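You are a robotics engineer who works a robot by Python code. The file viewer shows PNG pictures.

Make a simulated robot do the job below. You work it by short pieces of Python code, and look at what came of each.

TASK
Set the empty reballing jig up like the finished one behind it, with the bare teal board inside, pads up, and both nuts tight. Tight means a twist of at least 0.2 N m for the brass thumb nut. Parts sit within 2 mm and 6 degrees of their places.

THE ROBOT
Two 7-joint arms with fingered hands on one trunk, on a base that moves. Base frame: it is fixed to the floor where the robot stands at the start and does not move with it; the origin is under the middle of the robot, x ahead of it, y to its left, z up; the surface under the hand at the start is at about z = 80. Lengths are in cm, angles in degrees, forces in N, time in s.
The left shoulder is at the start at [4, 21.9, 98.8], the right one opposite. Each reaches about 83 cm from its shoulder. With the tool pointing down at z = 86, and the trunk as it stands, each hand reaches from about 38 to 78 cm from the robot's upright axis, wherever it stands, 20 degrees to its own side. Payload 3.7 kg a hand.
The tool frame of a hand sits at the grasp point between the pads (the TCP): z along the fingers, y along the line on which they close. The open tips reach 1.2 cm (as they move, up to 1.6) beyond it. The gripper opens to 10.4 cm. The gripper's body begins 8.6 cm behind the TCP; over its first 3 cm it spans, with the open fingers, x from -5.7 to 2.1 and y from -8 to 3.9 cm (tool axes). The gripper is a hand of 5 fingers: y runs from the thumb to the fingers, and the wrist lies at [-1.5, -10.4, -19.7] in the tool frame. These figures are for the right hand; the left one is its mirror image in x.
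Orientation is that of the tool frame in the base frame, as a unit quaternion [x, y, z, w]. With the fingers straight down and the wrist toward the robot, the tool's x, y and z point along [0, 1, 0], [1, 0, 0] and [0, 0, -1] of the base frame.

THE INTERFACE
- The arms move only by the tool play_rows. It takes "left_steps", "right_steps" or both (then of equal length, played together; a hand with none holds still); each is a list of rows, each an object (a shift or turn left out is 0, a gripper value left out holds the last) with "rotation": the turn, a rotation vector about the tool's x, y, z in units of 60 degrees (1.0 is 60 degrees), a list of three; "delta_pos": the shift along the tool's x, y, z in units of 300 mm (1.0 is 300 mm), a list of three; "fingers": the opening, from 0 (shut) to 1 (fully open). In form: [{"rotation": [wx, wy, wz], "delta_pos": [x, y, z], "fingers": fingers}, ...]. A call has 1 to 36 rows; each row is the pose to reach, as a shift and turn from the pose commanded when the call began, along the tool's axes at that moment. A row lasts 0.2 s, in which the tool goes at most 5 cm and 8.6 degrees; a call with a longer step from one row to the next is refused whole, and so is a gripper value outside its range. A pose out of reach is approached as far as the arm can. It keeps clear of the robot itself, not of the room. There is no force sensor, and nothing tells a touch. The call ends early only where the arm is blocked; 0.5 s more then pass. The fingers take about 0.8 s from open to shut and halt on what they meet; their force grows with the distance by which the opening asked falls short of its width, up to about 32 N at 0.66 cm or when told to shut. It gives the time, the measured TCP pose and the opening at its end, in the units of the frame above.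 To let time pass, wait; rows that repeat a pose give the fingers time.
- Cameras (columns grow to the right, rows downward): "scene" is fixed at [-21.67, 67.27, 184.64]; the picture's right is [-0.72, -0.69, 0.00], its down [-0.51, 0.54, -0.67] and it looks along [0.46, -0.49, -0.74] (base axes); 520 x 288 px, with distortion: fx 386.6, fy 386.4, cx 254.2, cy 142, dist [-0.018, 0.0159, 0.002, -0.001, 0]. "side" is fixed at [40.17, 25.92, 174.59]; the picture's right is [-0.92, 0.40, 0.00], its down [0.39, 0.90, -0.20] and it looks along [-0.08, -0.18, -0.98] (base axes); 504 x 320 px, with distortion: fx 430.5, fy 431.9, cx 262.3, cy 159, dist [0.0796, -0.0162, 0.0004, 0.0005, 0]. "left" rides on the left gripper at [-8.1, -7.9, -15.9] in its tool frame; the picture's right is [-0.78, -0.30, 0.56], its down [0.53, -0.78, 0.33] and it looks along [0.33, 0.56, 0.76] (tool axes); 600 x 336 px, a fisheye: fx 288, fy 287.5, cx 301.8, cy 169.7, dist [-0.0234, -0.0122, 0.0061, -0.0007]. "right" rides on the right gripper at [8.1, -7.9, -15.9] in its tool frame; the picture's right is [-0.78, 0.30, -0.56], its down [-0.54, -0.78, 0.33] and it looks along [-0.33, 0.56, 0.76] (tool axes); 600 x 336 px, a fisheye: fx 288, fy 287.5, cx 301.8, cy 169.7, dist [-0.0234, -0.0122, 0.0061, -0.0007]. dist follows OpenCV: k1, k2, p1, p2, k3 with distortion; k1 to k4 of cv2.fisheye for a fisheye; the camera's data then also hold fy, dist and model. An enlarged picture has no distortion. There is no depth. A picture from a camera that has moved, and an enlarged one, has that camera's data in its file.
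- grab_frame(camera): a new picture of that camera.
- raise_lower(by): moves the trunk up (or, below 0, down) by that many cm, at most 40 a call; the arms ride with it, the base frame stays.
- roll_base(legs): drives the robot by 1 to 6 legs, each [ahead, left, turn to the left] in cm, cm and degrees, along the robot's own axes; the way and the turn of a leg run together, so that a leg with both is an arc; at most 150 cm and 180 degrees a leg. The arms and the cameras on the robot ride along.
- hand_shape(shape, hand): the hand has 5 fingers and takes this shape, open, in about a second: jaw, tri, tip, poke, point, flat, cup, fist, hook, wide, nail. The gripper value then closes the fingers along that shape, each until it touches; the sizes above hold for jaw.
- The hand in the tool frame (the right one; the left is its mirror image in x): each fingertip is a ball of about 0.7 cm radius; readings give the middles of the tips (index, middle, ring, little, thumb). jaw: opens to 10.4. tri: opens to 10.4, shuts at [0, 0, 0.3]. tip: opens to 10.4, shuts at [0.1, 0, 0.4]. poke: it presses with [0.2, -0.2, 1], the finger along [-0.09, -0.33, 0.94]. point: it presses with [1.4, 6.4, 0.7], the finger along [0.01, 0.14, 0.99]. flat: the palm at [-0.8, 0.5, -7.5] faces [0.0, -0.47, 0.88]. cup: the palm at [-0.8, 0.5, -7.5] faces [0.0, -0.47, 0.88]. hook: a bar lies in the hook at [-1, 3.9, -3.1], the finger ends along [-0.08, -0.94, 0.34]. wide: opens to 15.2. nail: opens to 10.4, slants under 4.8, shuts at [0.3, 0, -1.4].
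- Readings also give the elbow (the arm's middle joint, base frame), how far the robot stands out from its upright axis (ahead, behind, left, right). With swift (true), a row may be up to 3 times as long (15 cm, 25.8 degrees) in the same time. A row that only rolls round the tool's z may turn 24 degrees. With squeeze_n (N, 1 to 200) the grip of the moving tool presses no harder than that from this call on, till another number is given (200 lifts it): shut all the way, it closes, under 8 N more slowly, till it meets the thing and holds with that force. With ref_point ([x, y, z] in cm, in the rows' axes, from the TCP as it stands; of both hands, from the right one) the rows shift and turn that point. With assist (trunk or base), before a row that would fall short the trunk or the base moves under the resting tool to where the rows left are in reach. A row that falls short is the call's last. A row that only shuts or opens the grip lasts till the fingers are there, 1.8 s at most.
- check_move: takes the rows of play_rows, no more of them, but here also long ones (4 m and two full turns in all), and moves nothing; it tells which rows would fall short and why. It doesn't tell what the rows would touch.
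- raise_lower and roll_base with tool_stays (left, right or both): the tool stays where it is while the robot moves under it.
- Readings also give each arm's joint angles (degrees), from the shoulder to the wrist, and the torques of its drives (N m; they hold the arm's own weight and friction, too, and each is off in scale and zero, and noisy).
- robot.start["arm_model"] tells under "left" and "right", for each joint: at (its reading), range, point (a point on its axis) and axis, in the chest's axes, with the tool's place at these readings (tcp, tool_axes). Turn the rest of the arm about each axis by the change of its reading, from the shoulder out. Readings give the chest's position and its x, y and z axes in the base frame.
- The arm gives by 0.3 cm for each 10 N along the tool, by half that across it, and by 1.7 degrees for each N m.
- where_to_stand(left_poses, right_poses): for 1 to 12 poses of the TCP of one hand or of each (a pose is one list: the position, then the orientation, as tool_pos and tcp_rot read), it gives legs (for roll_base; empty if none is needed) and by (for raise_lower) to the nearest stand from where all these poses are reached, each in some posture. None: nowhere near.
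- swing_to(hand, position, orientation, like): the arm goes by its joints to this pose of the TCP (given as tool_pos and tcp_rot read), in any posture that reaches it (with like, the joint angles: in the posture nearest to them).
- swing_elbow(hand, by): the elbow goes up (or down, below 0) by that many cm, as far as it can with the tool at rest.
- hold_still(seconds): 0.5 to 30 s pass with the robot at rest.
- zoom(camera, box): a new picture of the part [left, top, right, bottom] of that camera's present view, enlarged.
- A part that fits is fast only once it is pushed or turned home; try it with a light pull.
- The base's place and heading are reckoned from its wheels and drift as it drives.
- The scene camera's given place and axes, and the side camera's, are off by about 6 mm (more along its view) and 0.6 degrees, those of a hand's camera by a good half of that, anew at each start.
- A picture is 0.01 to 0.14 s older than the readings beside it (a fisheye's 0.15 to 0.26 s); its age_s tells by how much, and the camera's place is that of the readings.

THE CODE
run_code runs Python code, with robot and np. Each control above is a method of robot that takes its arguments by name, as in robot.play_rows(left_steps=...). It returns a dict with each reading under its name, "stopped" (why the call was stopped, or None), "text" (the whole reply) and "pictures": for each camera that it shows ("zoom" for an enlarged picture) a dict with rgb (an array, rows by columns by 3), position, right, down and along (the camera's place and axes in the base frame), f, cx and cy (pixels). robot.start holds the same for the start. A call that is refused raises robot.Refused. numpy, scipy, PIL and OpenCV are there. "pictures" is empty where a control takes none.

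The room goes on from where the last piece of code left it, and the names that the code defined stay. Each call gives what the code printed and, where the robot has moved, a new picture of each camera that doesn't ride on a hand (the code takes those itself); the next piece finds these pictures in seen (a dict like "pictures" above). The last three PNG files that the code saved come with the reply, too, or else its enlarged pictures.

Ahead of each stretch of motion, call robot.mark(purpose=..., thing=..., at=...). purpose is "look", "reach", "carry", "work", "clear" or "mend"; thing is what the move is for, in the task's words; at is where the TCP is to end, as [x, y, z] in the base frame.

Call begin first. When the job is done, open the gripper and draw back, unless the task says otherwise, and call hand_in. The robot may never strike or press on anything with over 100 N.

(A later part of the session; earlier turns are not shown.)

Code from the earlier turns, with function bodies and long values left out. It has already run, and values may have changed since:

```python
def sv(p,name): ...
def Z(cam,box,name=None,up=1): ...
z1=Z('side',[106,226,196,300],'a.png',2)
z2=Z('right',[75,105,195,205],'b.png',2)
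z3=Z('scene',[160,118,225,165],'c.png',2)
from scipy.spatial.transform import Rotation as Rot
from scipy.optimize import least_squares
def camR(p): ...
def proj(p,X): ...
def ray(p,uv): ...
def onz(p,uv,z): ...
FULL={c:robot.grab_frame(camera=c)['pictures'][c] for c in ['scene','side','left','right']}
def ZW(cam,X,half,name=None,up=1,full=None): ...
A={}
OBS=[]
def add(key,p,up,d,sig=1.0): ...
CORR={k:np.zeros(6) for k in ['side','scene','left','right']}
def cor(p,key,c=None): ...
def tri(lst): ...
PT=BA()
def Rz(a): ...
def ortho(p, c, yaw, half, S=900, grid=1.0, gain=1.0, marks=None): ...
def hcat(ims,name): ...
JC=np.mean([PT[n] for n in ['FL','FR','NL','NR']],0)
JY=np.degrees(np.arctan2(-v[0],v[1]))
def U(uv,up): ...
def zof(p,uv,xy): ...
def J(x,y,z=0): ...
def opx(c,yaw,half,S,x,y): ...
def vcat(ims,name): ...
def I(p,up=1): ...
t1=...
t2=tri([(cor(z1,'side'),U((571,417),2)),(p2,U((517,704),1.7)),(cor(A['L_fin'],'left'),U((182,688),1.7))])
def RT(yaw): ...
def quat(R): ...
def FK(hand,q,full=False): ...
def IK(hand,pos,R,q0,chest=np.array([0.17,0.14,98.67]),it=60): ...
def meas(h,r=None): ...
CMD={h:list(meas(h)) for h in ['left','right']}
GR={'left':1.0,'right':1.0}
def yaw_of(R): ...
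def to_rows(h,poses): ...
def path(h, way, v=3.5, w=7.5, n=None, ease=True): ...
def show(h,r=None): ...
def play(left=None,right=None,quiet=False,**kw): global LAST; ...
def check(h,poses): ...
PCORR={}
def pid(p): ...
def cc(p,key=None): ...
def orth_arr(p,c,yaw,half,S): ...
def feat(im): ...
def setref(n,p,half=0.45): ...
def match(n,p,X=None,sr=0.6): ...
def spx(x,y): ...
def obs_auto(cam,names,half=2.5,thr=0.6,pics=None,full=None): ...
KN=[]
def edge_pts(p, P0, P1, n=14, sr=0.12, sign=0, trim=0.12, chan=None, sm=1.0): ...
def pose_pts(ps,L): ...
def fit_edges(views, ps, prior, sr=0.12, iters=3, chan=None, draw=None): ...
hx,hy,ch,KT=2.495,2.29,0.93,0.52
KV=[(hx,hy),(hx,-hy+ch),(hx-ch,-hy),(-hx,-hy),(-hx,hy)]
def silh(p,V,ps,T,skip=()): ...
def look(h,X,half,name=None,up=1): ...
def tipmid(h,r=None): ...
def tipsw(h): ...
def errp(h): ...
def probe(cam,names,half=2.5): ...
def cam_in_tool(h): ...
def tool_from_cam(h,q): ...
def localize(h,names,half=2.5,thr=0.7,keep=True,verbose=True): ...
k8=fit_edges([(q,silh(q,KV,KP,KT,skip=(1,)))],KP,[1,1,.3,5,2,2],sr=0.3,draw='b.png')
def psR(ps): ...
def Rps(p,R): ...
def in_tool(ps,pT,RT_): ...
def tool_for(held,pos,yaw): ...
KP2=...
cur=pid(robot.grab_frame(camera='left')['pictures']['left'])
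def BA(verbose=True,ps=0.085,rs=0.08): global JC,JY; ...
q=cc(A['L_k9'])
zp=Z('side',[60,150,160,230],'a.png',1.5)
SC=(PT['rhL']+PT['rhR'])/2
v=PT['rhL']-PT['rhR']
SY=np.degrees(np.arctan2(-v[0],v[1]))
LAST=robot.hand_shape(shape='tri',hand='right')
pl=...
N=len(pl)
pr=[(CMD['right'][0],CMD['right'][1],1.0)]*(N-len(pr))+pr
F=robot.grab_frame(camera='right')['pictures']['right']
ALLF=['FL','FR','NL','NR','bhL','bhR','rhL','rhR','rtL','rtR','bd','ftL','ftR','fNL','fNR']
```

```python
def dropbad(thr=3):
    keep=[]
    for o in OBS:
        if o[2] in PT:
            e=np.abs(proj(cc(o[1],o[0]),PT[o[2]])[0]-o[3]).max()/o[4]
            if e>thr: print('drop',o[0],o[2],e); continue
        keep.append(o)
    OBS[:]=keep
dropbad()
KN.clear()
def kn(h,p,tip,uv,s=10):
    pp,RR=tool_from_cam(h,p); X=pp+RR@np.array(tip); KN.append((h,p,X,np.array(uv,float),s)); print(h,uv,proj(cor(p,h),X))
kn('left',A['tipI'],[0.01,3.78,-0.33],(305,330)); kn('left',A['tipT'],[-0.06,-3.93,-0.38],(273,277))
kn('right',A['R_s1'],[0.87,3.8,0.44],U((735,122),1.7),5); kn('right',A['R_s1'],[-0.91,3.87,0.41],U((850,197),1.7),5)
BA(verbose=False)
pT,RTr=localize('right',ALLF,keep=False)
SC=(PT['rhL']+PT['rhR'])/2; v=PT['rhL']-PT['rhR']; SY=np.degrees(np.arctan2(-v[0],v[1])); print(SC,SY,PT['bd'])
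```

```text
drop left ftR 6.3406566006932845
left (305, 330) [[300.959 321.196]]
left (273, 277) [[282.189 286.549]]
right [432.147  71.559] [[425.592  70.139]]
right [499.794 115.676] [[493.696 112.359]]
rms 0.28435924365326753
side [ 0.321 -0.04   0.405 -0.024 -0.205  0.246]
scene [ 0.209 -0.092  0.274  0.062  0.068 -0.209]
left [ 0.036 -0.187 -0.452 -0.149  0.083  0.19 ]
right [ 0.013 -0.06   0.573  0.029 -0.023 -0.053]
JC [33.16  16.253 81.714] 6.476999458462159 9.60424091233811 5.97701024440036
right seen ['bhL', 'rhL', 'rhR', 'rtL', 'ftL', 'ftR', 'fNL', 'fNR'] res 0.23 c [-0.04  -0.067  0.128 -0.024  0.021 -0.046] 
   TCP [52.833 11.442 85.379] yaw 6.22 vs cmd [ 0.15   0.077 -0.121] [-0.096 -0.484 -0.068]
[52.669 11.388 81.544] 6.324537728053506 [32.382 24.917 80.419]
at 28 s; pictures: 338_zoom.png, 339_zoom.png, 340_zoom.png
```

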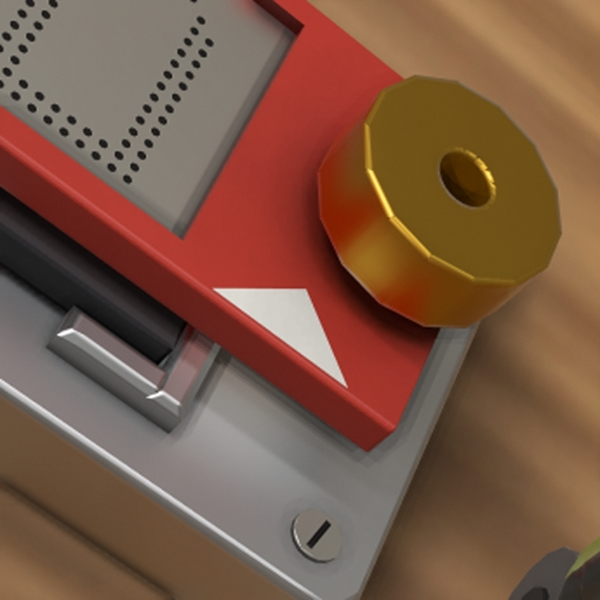

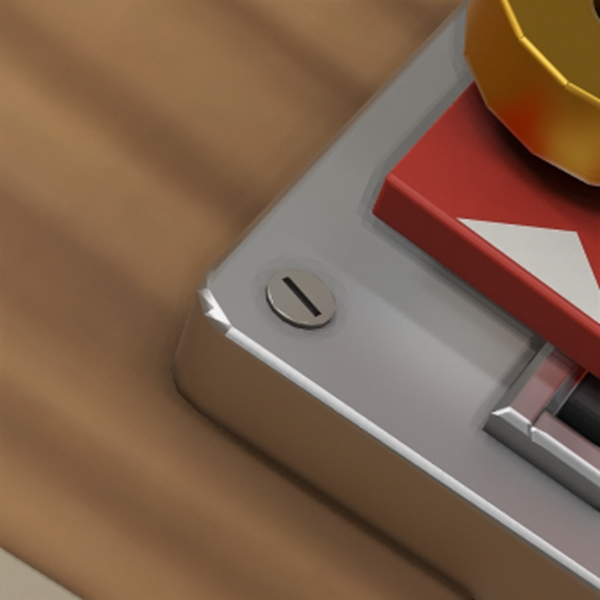

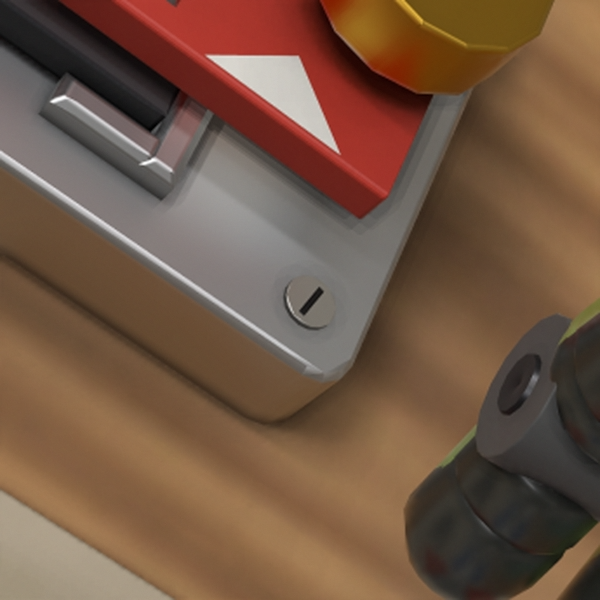

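```python
CMD['right'][0]=np.array([52.78,11.42,85.4])
R=CMD['right'][1]; p1=np.array([SC[0]+0.03,SC[1],81.6])
robot.mark(purpose='reach',thing='red stencil',at=p1.tolist())
pr=path('right',[(p1,R,0.53)],v=1.5)
play(right=pr+[(p1,R,0.0)],squeeze_n=15)
ALLR=['FL','FR','NL','NR','bhL','bhR','bd','ftL','ftR','fNL','fNR']
pT,RTr=localize('right',ALLR)
A['R_s2']=look('right',SC,6,'a.png',1.7)
```

```text
right t 30.4 pos [52.61 11.13 81.68] yaw 6.49 err [-0.089 -0.258  0.08 ] rot err [ 0.02 -0.32  0.2 ] w 3.94 stopped None
   q [93.5, 0.7, -89.8, 82.0, -122.9, 81.5, -102.4] tau [15.11, -0.28, 7.5, -1.06, -1.0, -0.35, -0.08] chest [0.17, 0.18, 99.0]
   tips [0.89, 2.71, 0.4] [-0.91, 2.84, 0.41] [0.0, -2.81, 0.3]
right seen ['bhL', 'ftL', 'ftR', 'fNL', 'fNR'] res 0.33 c [ 0.021 -0.108 -0.058  0.024 -0.148 -0.09 ] 
   TCP [52.687 11.335 81.591] yaw 6.23 vs cmd [-0.012 -0.053 -0.009] [-0.057 -0.595 -0.056]
at 30 s; pictures: scene, side, a.png
```

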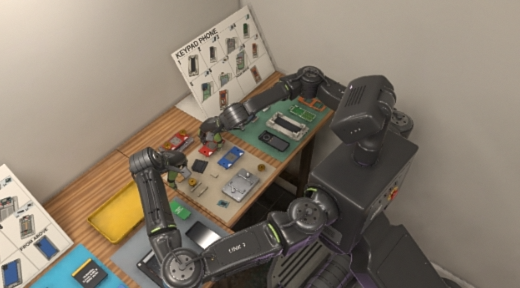

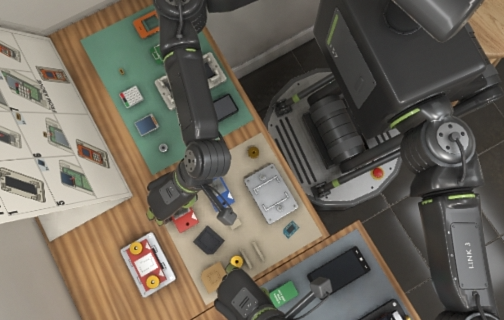

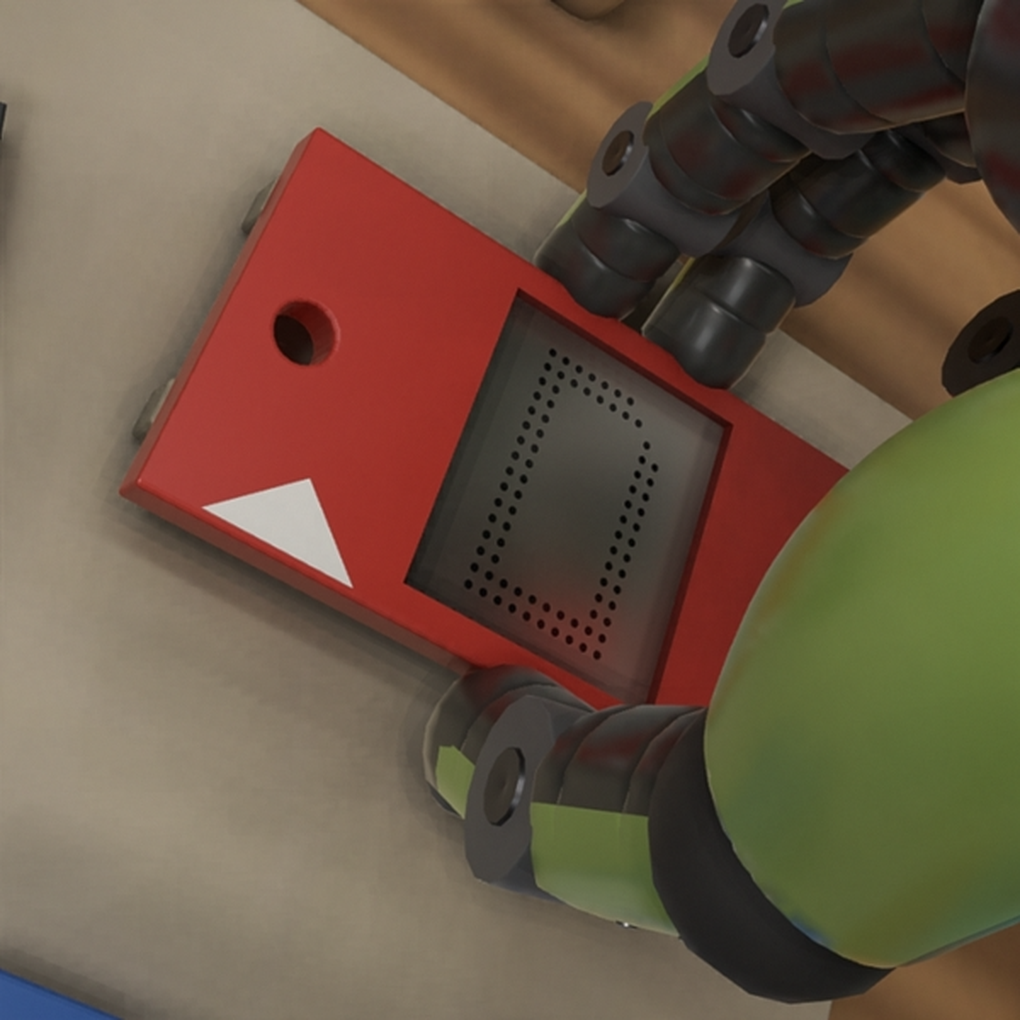

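```python
p0,R=CMD['right']
robot.mark(purpose='carry',thing='red stencil',at=(p0+[0,0,1.6]).tolist())
play(right=[(p0+[0,0,z],R,0.0) for z in (0.3,0.9,1.6)])
pT,RTr=localize('right',ALLR)
A['R_s3']=look('right',SC+[0,0,1.6],6,'a.png',1.7)
A['C_s3']=look('scene',SC+[0,0,1.6],6,'b.png',2)
```

```text
right t 31.4 pos [52.44 11.28 83.3 ] yaw 6.49 err [-0.259 -0.108  0.1  ] rot err [ 0.09 -0.24  0.2 ] w 3.94 stopped None
   q [95.1, 0.5, -88.7, 81.6, -121.5, 82.5, -103.3] tau [15.16, -0.46, 7.2, -1.7, -1.0, -0.3, -0.11] chest [0.17, 0.18, 99.0]
   tips [0.89, 2.71, 0.4] [-0.91, 2.84, 0.41] [0.0, -2.81, 0.3]
right seen ['bhL', 'ftL', 'ftR', 'fNL', 'fNR'] res 0.23 c [-0.154  0.02   0.212  0.04  -0.037 -0.057] 
   TCP [52.652 11.393 82.903] yaw 6.25 vs cmd [-0.048  0.004 -0.297] [-0.036 -0.408 -0.031]
at 31 s; pictures: scene, side, a.png, b.png
```

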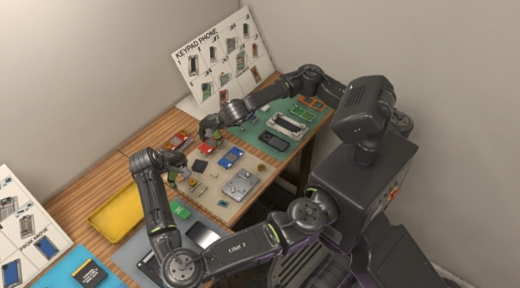

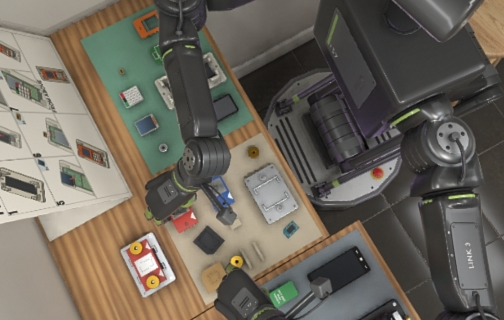

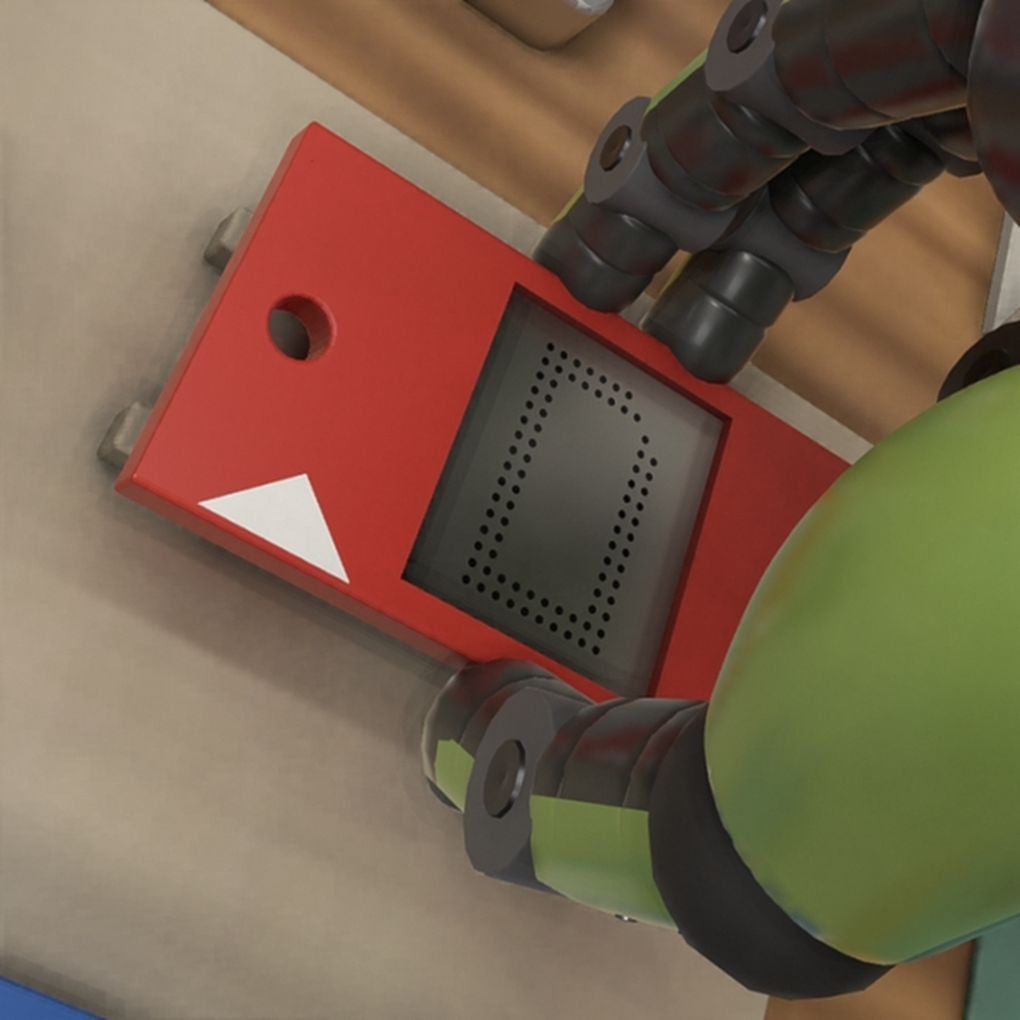

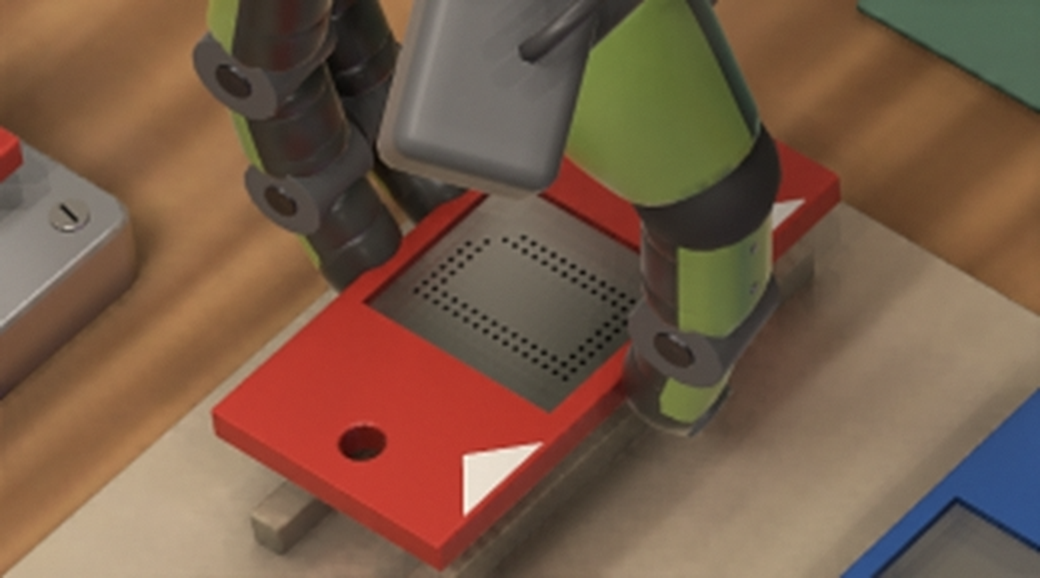

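```python
KP=fit_edges([(cc(A['S_k2']),silh(cc(A['S_k2']),KV,KP2,KT)),(cc(A['R_k3']),silh(cc(A['R_k3']),KV,KP2,KT,skip=(1,2)))],np.r_[KP2[:2],80.8,KP2[3],0,0],[1,1,.1,5,.01,.01],sr=0.2)
robot.mark(purpose='mend',thing='black carrier (nest) of the jig',at=[KP[0],KP[1],81.6])
LAST=robot.hand_shape(shape='nail',hand='left'); GR['left']=1.0
pr=path('right',[([52,10,87.5],RT(8),0),([44,-3,92],RT(35),0)],v=3)
Rl=RT(KP[3]-180)
pl=path('left',[([KP[0]-0.8,KP[1]+2,86],Rl,0.62),([KP[0],KP[1],81.6],Rl,0.557)],v=2.5)
pl=[(CMD['left'][0],CMD['left'][1],1.0)]*3+pl; pl+=[pl[-1]]
N=max(len(pl),len(pr)); pl+=[pl[-1]]*(N-len(pl)); pr+=[pr[-1]]*(N-len(pr))
print(N); play(left=pl,right=pr)
ALLF=ALLR
pT,RTl=localize('left',ALLF)
localize('right',ALLF)
A['L_k10']=look('left',KP[:3],4.5,'a.png',1.7)
A['R_k10']=look('right',KP[:3]+[0,0,1],4.5,'b.png',1.7)
F=robot.grab_frame(camera='right')['pictures']['right']; I(F,2).save('c.png')
```

```text
fit [ 49.285  20.249  81.096 115.998   0.      0.001] n 101 med res mm 0.12
12
left t 34.9 pos [48.51 21.46 84.87] yaw -63.98 err [-0.775  1.211  3.27 ] rot err [0.22 0.05 0.02] w 5.94 stopped stopped in row 11 (right hand): the arm was blocked; the commanded pose is now the measured one
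   q [96.5, 59.8, -87.8, 99.0, 110.4, -63.8, -27.3] tau [11.85, -1.0, 7.58, -0.71, 0.29, 0.74, -0.05] chest [0.16, 0.11, 98.89]
   tips [-0.13, 2.27, -0.68] [0.84, -0.35, -5.06] [-0.14, -2.42, -0.74]
right t 34.9 pos [44.02 -2.77 92.02] yaw 34.46 err [0.02 0.23 0.02] rot err [-0.16 -0.3  -0.54] w 3.94 stopped stopped in row 11 (right hand): the arm was blocked; the commanded pose is now the measured one
   q [99.7, 33.5, -75.5, 114.2, -102.1, 79.6, -131.7] tau [13.14, -0.06, 7.58, -2.57, -0.72, -0.74, -0.09] chest [0.16, 0.11, 98.89]
   tips [0.89, 2.71, 0.4] [-0.83, 2.67, 0.37] [0.08, -2.85, 0.27]
time: 34.9
left_tool_pos: [48.51, 21.46, 84.87]
left_tcp_rot: [0.974, 0.225, 0.0, -0.002]
left_width: 5.94
left_shape: nail
left_fingertips: [[-0.13, 2.27, -0.68], [0.84, -0.35, -5.06], [2.46, -0.64, -5.76], [3.63, -0.77, -6.24], [-0.14, -2.42, -0.74]]
left_joint angles: [96.5, 59.8, -87.8, 99.0, 110.4, -63.8, -27.3]
left_joint torques: [11.85, -1.0, 7.58, -0.71, 0.29, 0.74, -0.05]
left_elbow: [21.55, 48.42, 100.97]
right_tool_pos: [44.02, -2.77, 92.02]
right_tcp_rot: [0.466, 0.885, 0.0, 0.003]
right_width: 3.94
right_shape: tri
right_fingertips: [[0.89, 2.71, 0.4], [-0.83, 2.67, 0.37], [-2.45, -0.49, -6.45], [-3.68, -0.5, -7.1], [0.08, -2.85, 0.27]]
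right_joint angles: [99.7, 33.5, -75.5, 114.2, -102.1, 79.6, -131.7]
right_joint torques: [13.14, -0.06, 7.58, -2.57, -0.72, -0.74, -0.09]
right_elbow: [31.05, -37.73, 104.39]
left joints allow a turn about the tool's z of: [140.0, -200.0]
right joints allow a turn about the tool's z of: [340.0, -30.0]
trunk travel left (down, up): [-22.6, 24.5]
robot x, y, heading: [0.05, -0.07, 0.0]
stands out: [55.2, 42.7, 55.1, 44.5]
chest position: [0.16, 0.11, 98.89]
chest axes: [[1.0, -0.0001, -0.0013], [0.0001, 1.0, -0.0011], [0.0013, 0.0011, 1.0]]
stopped in row 11 (right hand): the arm was blocked; the commanded pose is now the measured one
left seen ['FL', 'FR', 'NL', 'NR', 'bhL', 'bhR', 'bd'] res 0.54 c [-0.044 -0.082  0.005  0.039  0.059 -0.019] 
   TCP [48.605 21.462 84.91 ] yaw -63.91 vs cmd [-0.679  1.213  3.31 ] [0.109 0.004 0.092]
right seen ['FL', 'FR', 'NL', 'NR', 'bhL', 'bhR', 'bd', 'ftL', 'ftR', 'fNR'] res 0.57 c [-0.083 -0.049  0.171  0.034  0.002 -0.05 ] 
   TCP [44.215 -2.498 91.913] yaw 34.24 vs cmd [ 0.215  0.502 -0.087] [-0.052 -0.417 -0.758]
at 35 s; pictures: scene, side, a.png, b.png, c.png
```

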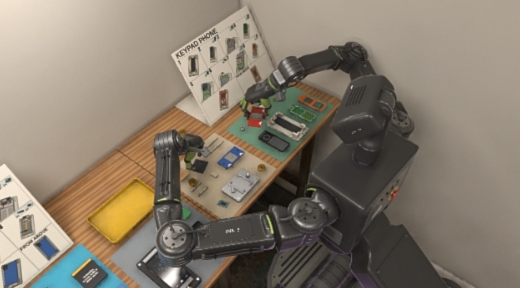

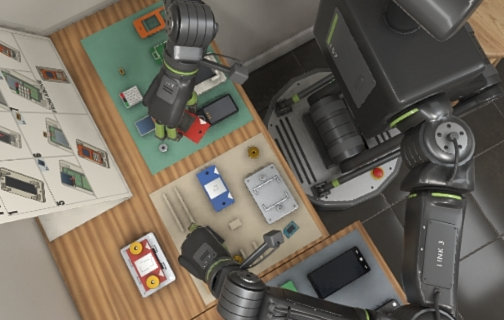

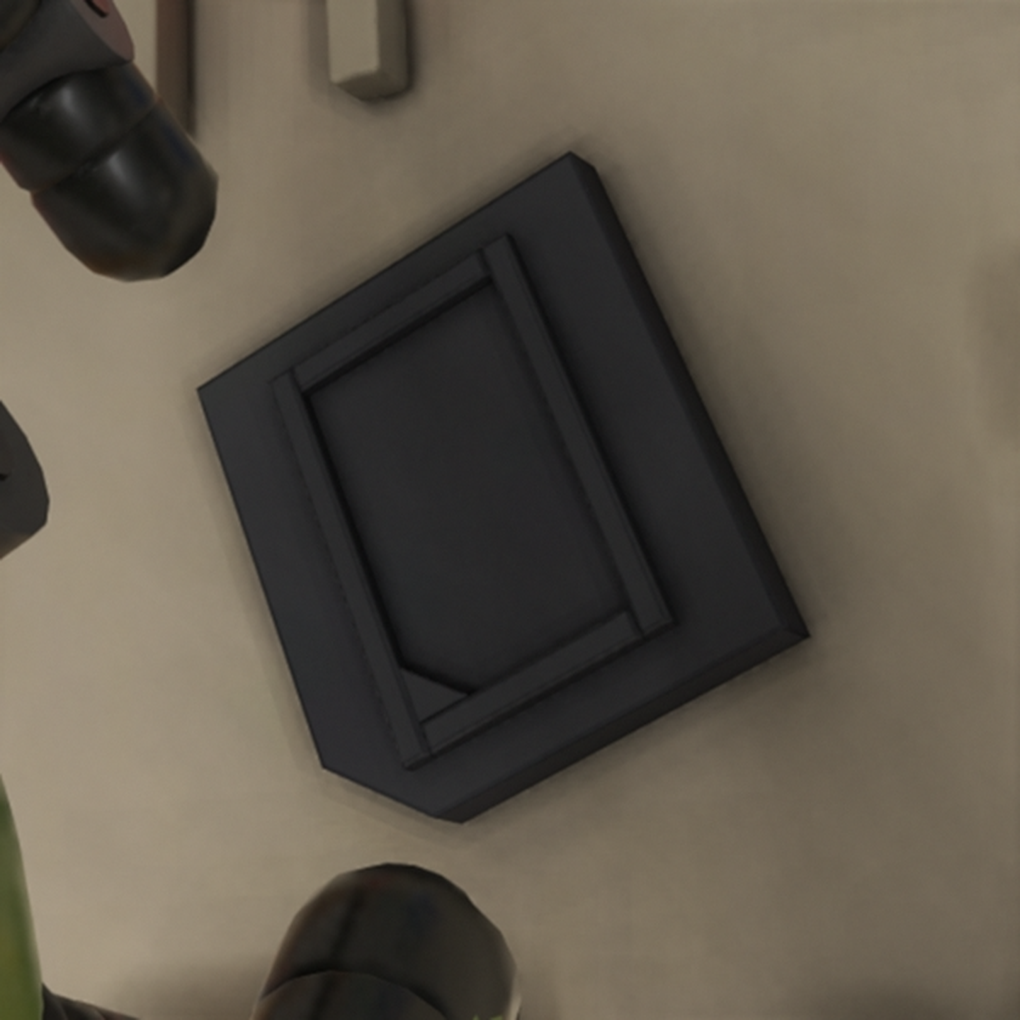

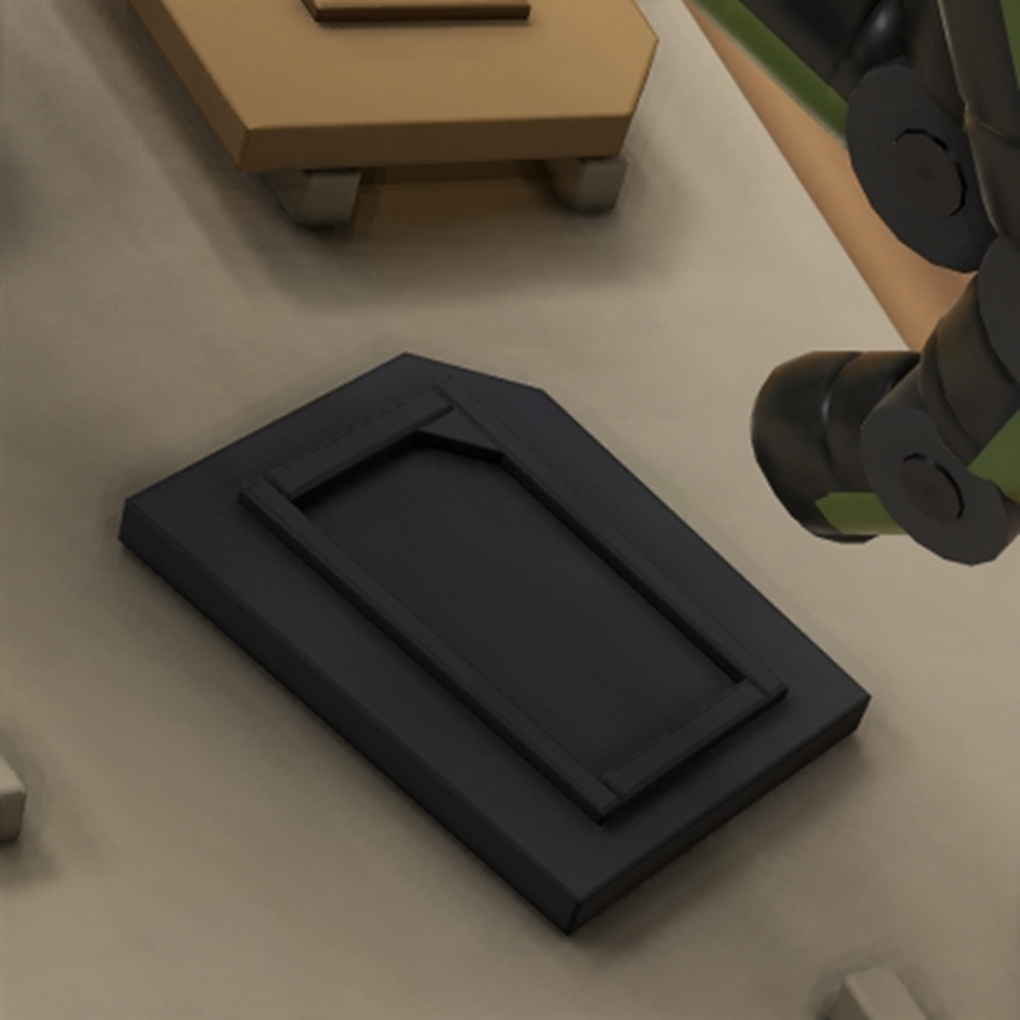

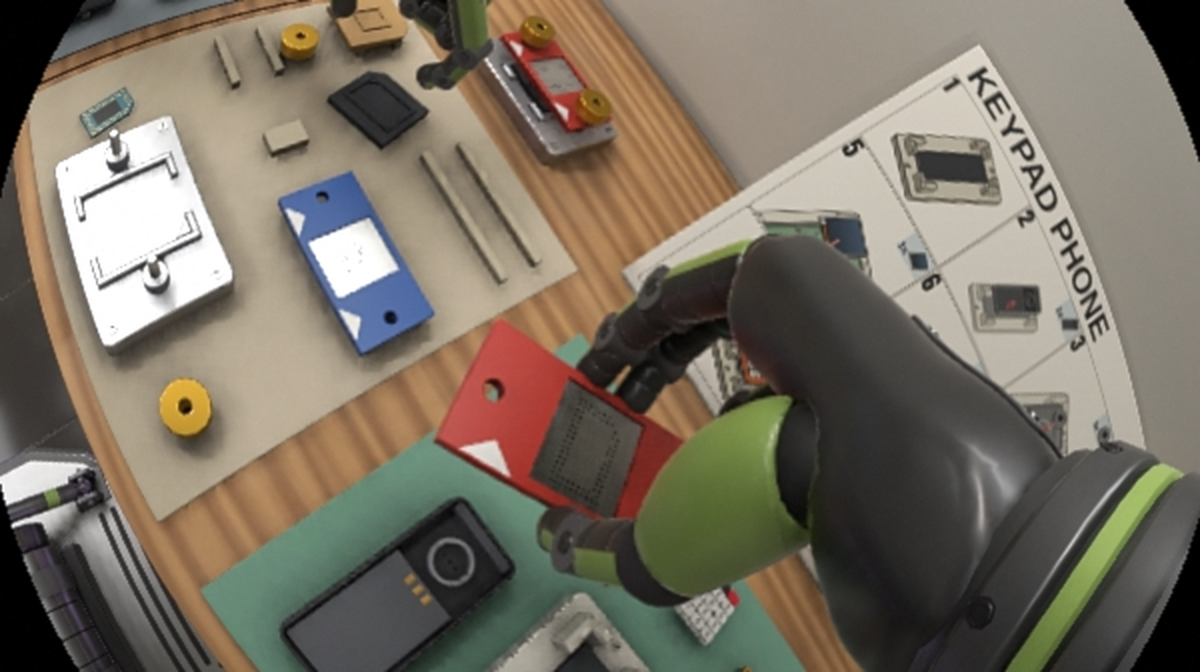

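```python
for h in ['left','right']:
    CMD[h]=list(meas(h))
ZE=Z('scene',[270,10,420,130],'a.png',2)
q=cc(A['L_k10'])
for i in (0,4):
    X=pT+RTl@np.array(LAST['left_fingertips'][i]); print((proj(q,X)+.5)*1.7)
sc_=cor(FULL['scene'],'scene')
ZE['cam']='scene'
print('elbow px',(proj(cc(ZE),LAST['right_elbow'])+.5)*2)
Z('side',[130,0,330,130],'b.png',2)
Z('scene',[230,40,520,288],'c.png',2)
```

```text
[[156.472 268.838]]
[[338.533 823.003]]
elbow px [[553.747 229.23 ]]
at 35 s; pictures: a.png, b.png, c.png
```

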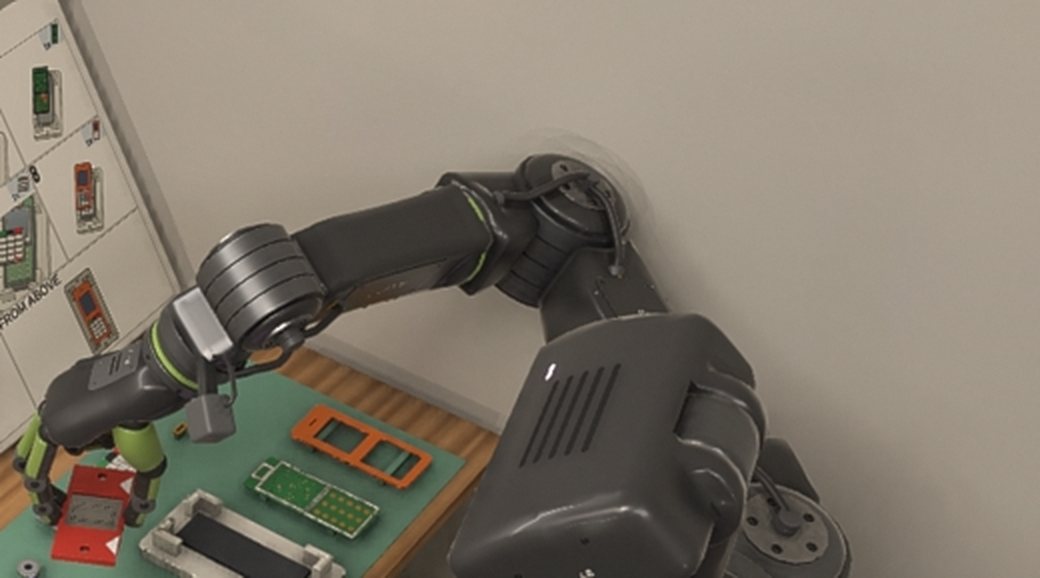

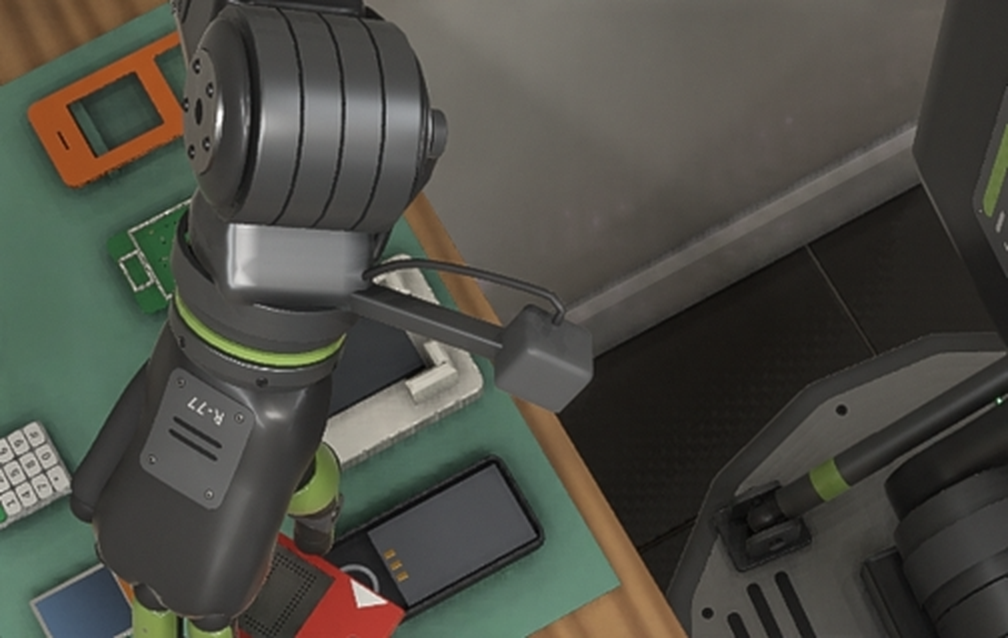

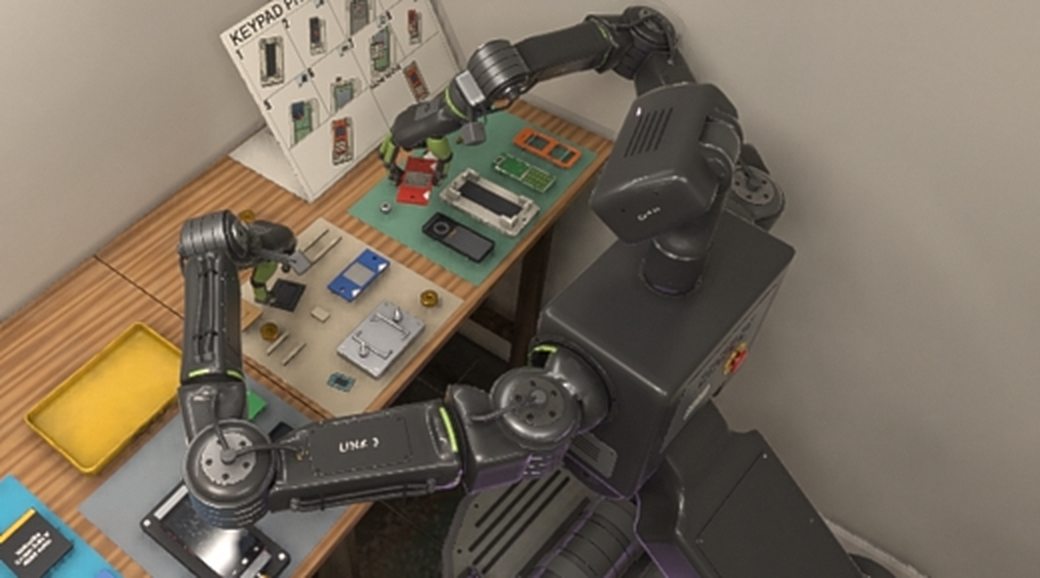

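```python
CMD['right']=[np.array([44.15,-2.6,91.98]),RT(34.4)]
CMD['left']=[np.array([48.58,21.46,84.9]),RT(-63.95)]
robot.mark(purpose='mend',thing='red stencil (elbow off the wall)',at=[46.5,0.5,92])
pr=path('right',[([46.5,0.5,92],RT(29),0)],v=1.5); pr+=[pr[-1]]
r=play(right=pr); print(r['right_elbow'],r['stands out']); show('left')
pT,RTl=localize('left',ALLF)
A['L_k11']=look('left',KP[:3]+[0,0,2],5.5,'a.png',1.7)
q=cc(A['L_k11'])
for i in (0,4):
    X=pT+RTl@np.array(LAST['left_fingertips'][i]); print((proj(q,X)+.5)*1.7)
localize('right',ALLF)
A['R_k11']=look('right',KP[:3]+[0,0,2],5.5,'b.png',1.7)
```

```text
right t 36.4 pos [46.45  0.49 92.05] yaw 28.82 err [-0.05 -0.01  0.05] rot err [ 0.06 -0.57 -0.18] w 3.88 stopped None
   q [100.6, 26.1, -77.7, 107.5, -106.1, 81.0, -125.9] tau [13.2, -0.12, 7.8, -1.95, -0.93, -0.76, -0.05] chest [0.21, 0.1, 98.88]
   tips [0.89, 2.71, 0.4] [-0.83, 2.67, 0.37] [0.0, -2.77, 0.27]
[32.48, -33.99, 104.67] [55.2, 42.7, 55.1, 40.5]
left t 36.4 pos [48.54 21.45 84.86] yaw -63.99 err [-0.04 -0.01 -0.04] rot err [ 0.31  0.19 -0.03] w 5.83 stopped None
   q [96.5, 59.8, -87.8, 99.0, 110.4, -63.8, -27.2] tau [12.23, -0.76, 7.58, -0.56, 0.36, 0.73, -0.04] chest [0.21, 0.1, 98.88]
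   tips [-0.05, 3.59, -0.64] [0.86, -0.45, -4.72] [0.02, -3.76, -0.7]
left seen ['FL', 'FR', 'NL', 'NR', 'bhL', 'bhR', 'bd'] res 0.44 c [ 0.026 -0.039 -0.008 -0.011  0.038 -0.031] 
   TCP [48.583 21.473 84.86 ] yaw -63.94 vs cmd [ 0.003  0.013 -0.04 ] [0.103 0.044 0.005]
[[271.199 248.246]]
[[481.604 914.654]]
right seen ['FL', 'FR', 'NL', 'NR', 'bhL', 'bhR', 'bd', 'ftL', 'ftR', 'fNR'] res 0.56 c [ 0.032 -0.149 -0.069 -0.084 -0.021  0.357] 
   TCP [46.494  0.62  92.053] yaw 28.97 vs cmd [-0.006  0.12   0.053] [-0.178 -0.694 -0.036]
at 36 s; pictures: scene, side, a.png, b.png
```

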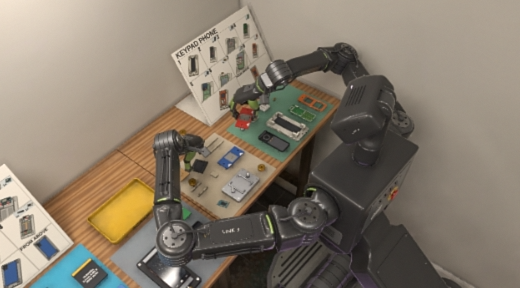

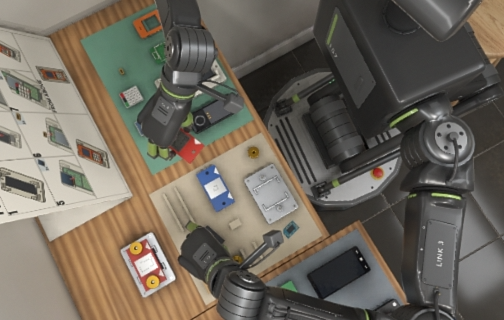

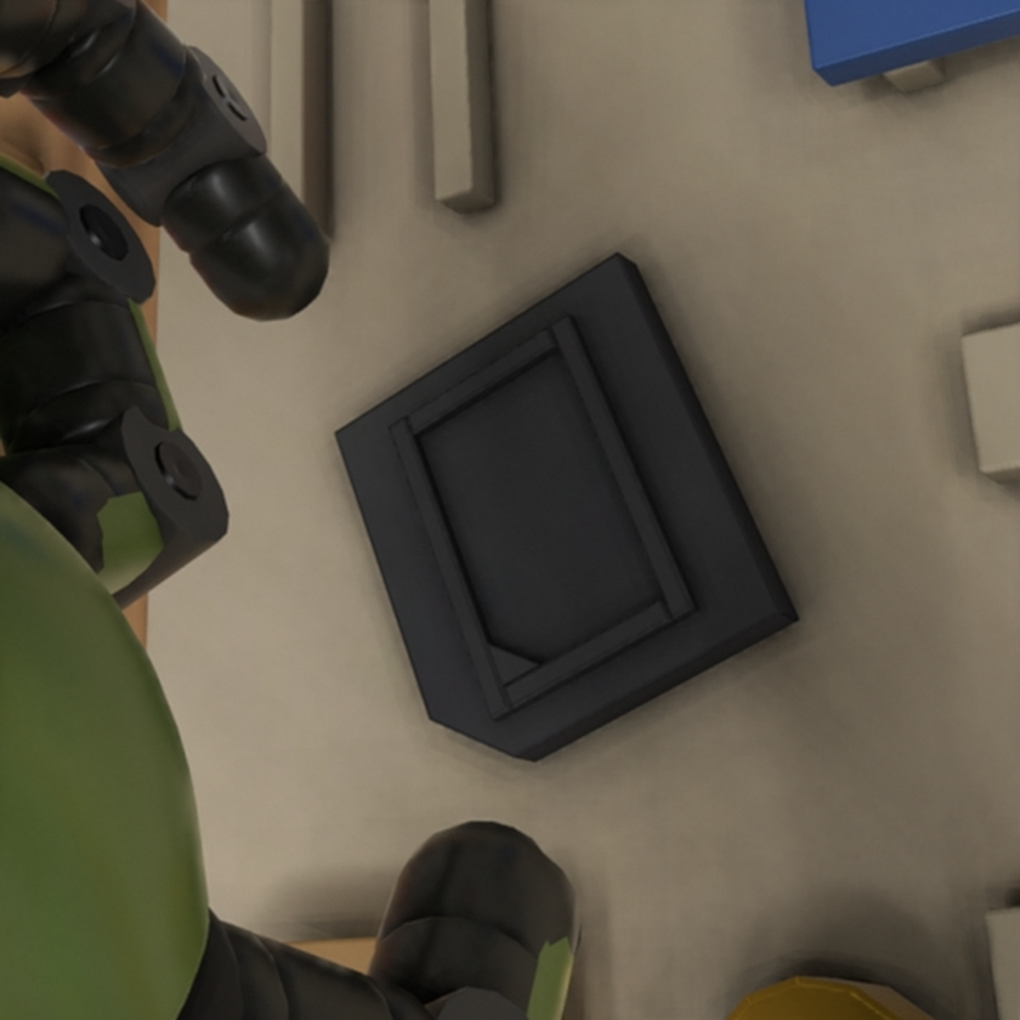

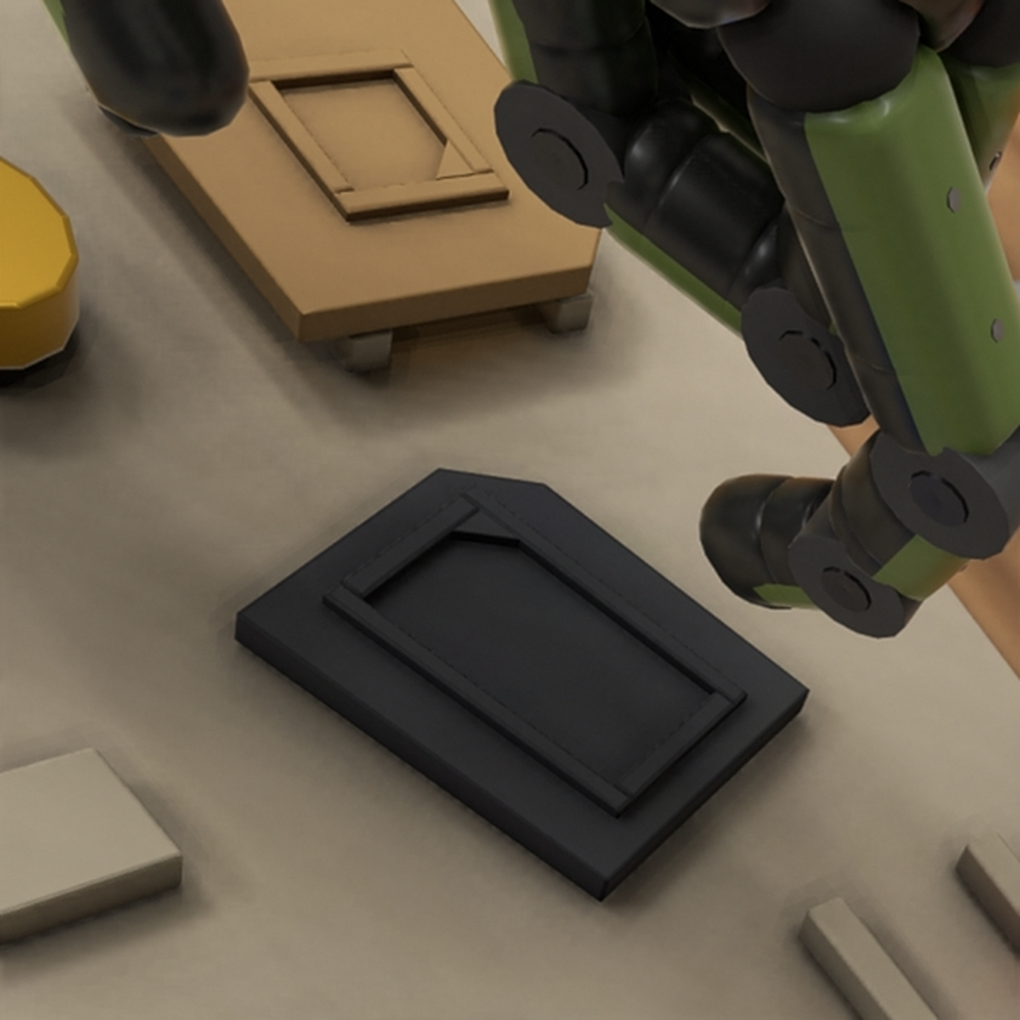

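```python
dropbad(); BA(verbose=False); print(PT['bd'],PT['bhL'])
vs=[(cc(A[k]),silh(cc(A[k]),KV,KP,KT)) for k in ['L_k11','R_k11']]
KP=fit_edges(vs,np.r_[KP[:2],80.8,KP[3],0,0],[1,1,.3,5,.01,.01],sr=0.2,draw='a.png')
for uv in [(436,197),(478,188)]: print('rail',onz(cc(A['L_k11']),U(uv,1.7),PT['bhL'][2]-0.55))
print('rail tri',tri([(cc(A['L_k11']),U((436,197),1.7)),(cc(A['R_k11']),U((806,908),1.7))]))
pT,RTl=localize('left',ALLF,keep=False)
```

```text
rms 0.28797852953615705
side [ 0.33  -0.01   0.362 -0.048 -0.197  0.228]
scene [ 0.187 -0.146  0.252  0.085  0.055 -0.211]
left [ 0.043 -0.205 -0.443 -0.135  0.099  0.173]
right [-0.007 -0.122  0.625  0.093 -0.05  -0.018]
JC [33.161 16.248 81.709] 6.445733008070812 9.603177270857804 5.9735677929350075
[32.385 24.911 80.416] [43.304 14.183 81.504]
fit [ 49.319  20.221  80.829 115.991  -0.004  -0.   ] n 140 med res mm 0.10
rail [51.021 15.898 80.954]
rail [50.367 15.866 80.954]
rail tri [50.753 15.922 80.944]
left seen ['FL', 'FR', 'NL', 'NR', 'bhL', 'bhR', 'bd'] res 0.27 c [ 0.024 -0.033 -0.005 -0.018  0.015 -0.038] 
   TCP [48.581 21.476 84.853] yaw -63.96 vs cmd [ 0.001  0.016 -0.047] [ 0.105  0.062 -0.011]
at 36 s; pictures: a.png
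```

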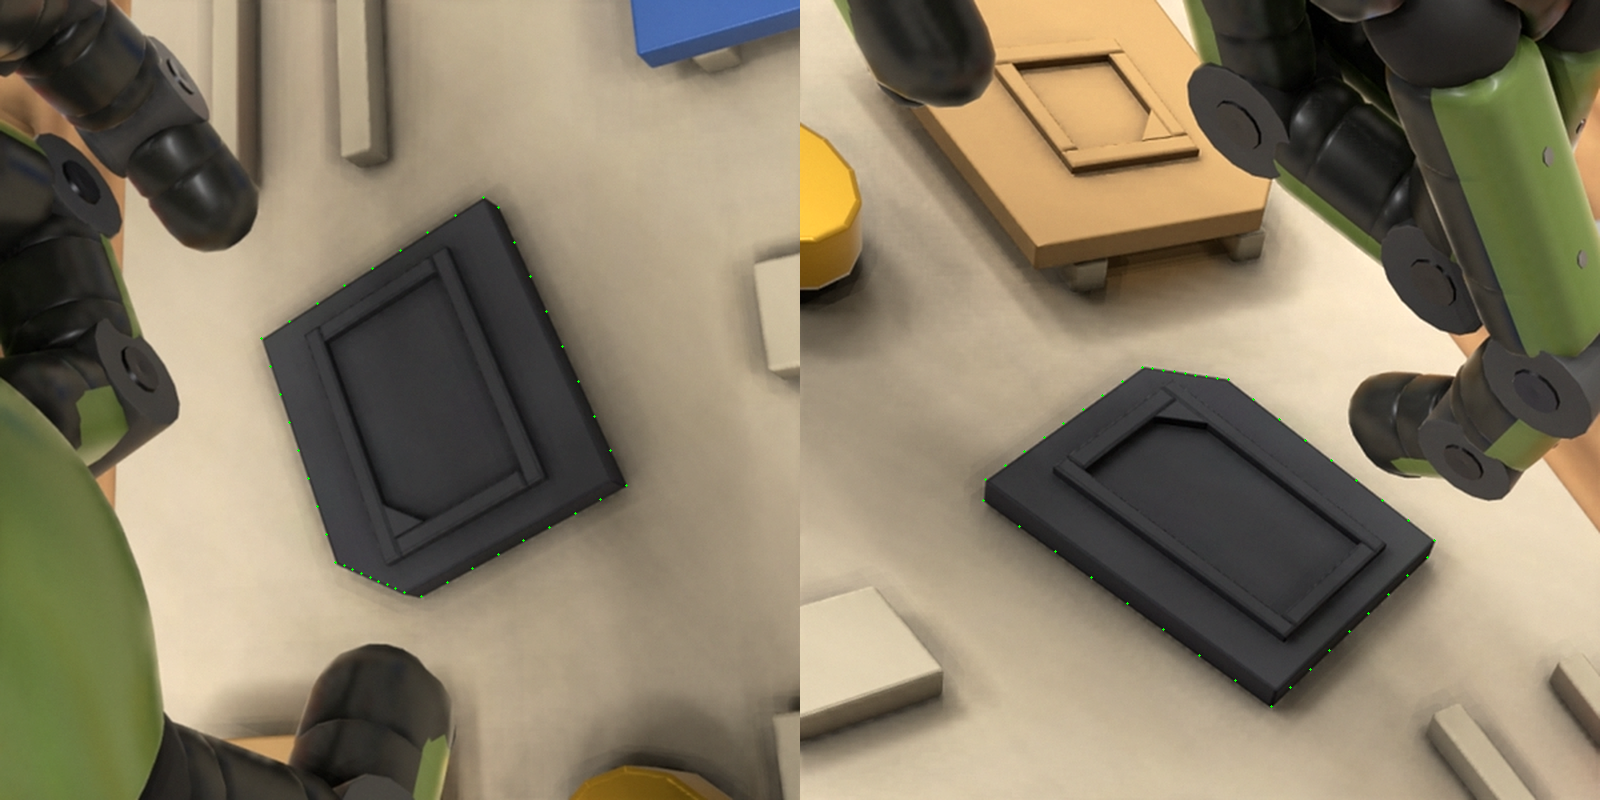

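```python
R=RT(KP[3]-180); tm=tipmid('left')
tgt=KP[:3]+Rz(KP[3])@np.array([0.18,0,0]); p1=tgt-R@np.array([tm[0],tm[1],0]); p1[2]=80.27
CMD['left'][0]=pT.copy()
robot.mark(purpose='reach',thing='black carrier (nest) of the jig',at=p1.tolist())
g=0.557
pl=path('left',[(p1+[0,0,1.9],R,g),(p1+[0,0,0.4],R,g)],v=1.5)+[(p1+[0,0,0.15],R,g),(p1,R,g),(p1,R,g)]
play(left=pl)
pT,RTl=localize('left',ALLF)
A['L_k12']=look('left',KP[:3],4.5,'a.png',1.7)
A['R_k12']=look('right',KP[:3],4.5,'b.png',1.7)
```

```text
left t 38.1 pos [49.33 20.52 80.43] yaw -63.98 err [0.04  0.207 0.16 ] rot err [0.22 0.05 0.02] w 5.8 stopped None
   q [91.2, 58.1, -89.0, 98.7, 107.0, -58.3, -27.7] tau [11.56, 0.45, 7.14, -0.1, 0.22, 0.55, -0.1] chest [0.19, 0.1, 98.89]
   tips [-0.05, 3.59, -0.64] [0.86, -0.45, -4.72] [0.02, -3.76, -0.7]
left seen ['FL', 'FR', 'NR', 'bhL', 'bhR', 'bd'] res 0.28 c [-0.005  0.04  -0.062 -0.07  -0.015 -0.119] 
   TCP [49.309 20.279 80.453] yaw -63.95 vs cmd [ 0.019 -0.034  0.183] [ 0.143 -0.024  0.059]
at 38 s; pictures: scene, side, a.png, b.png
```

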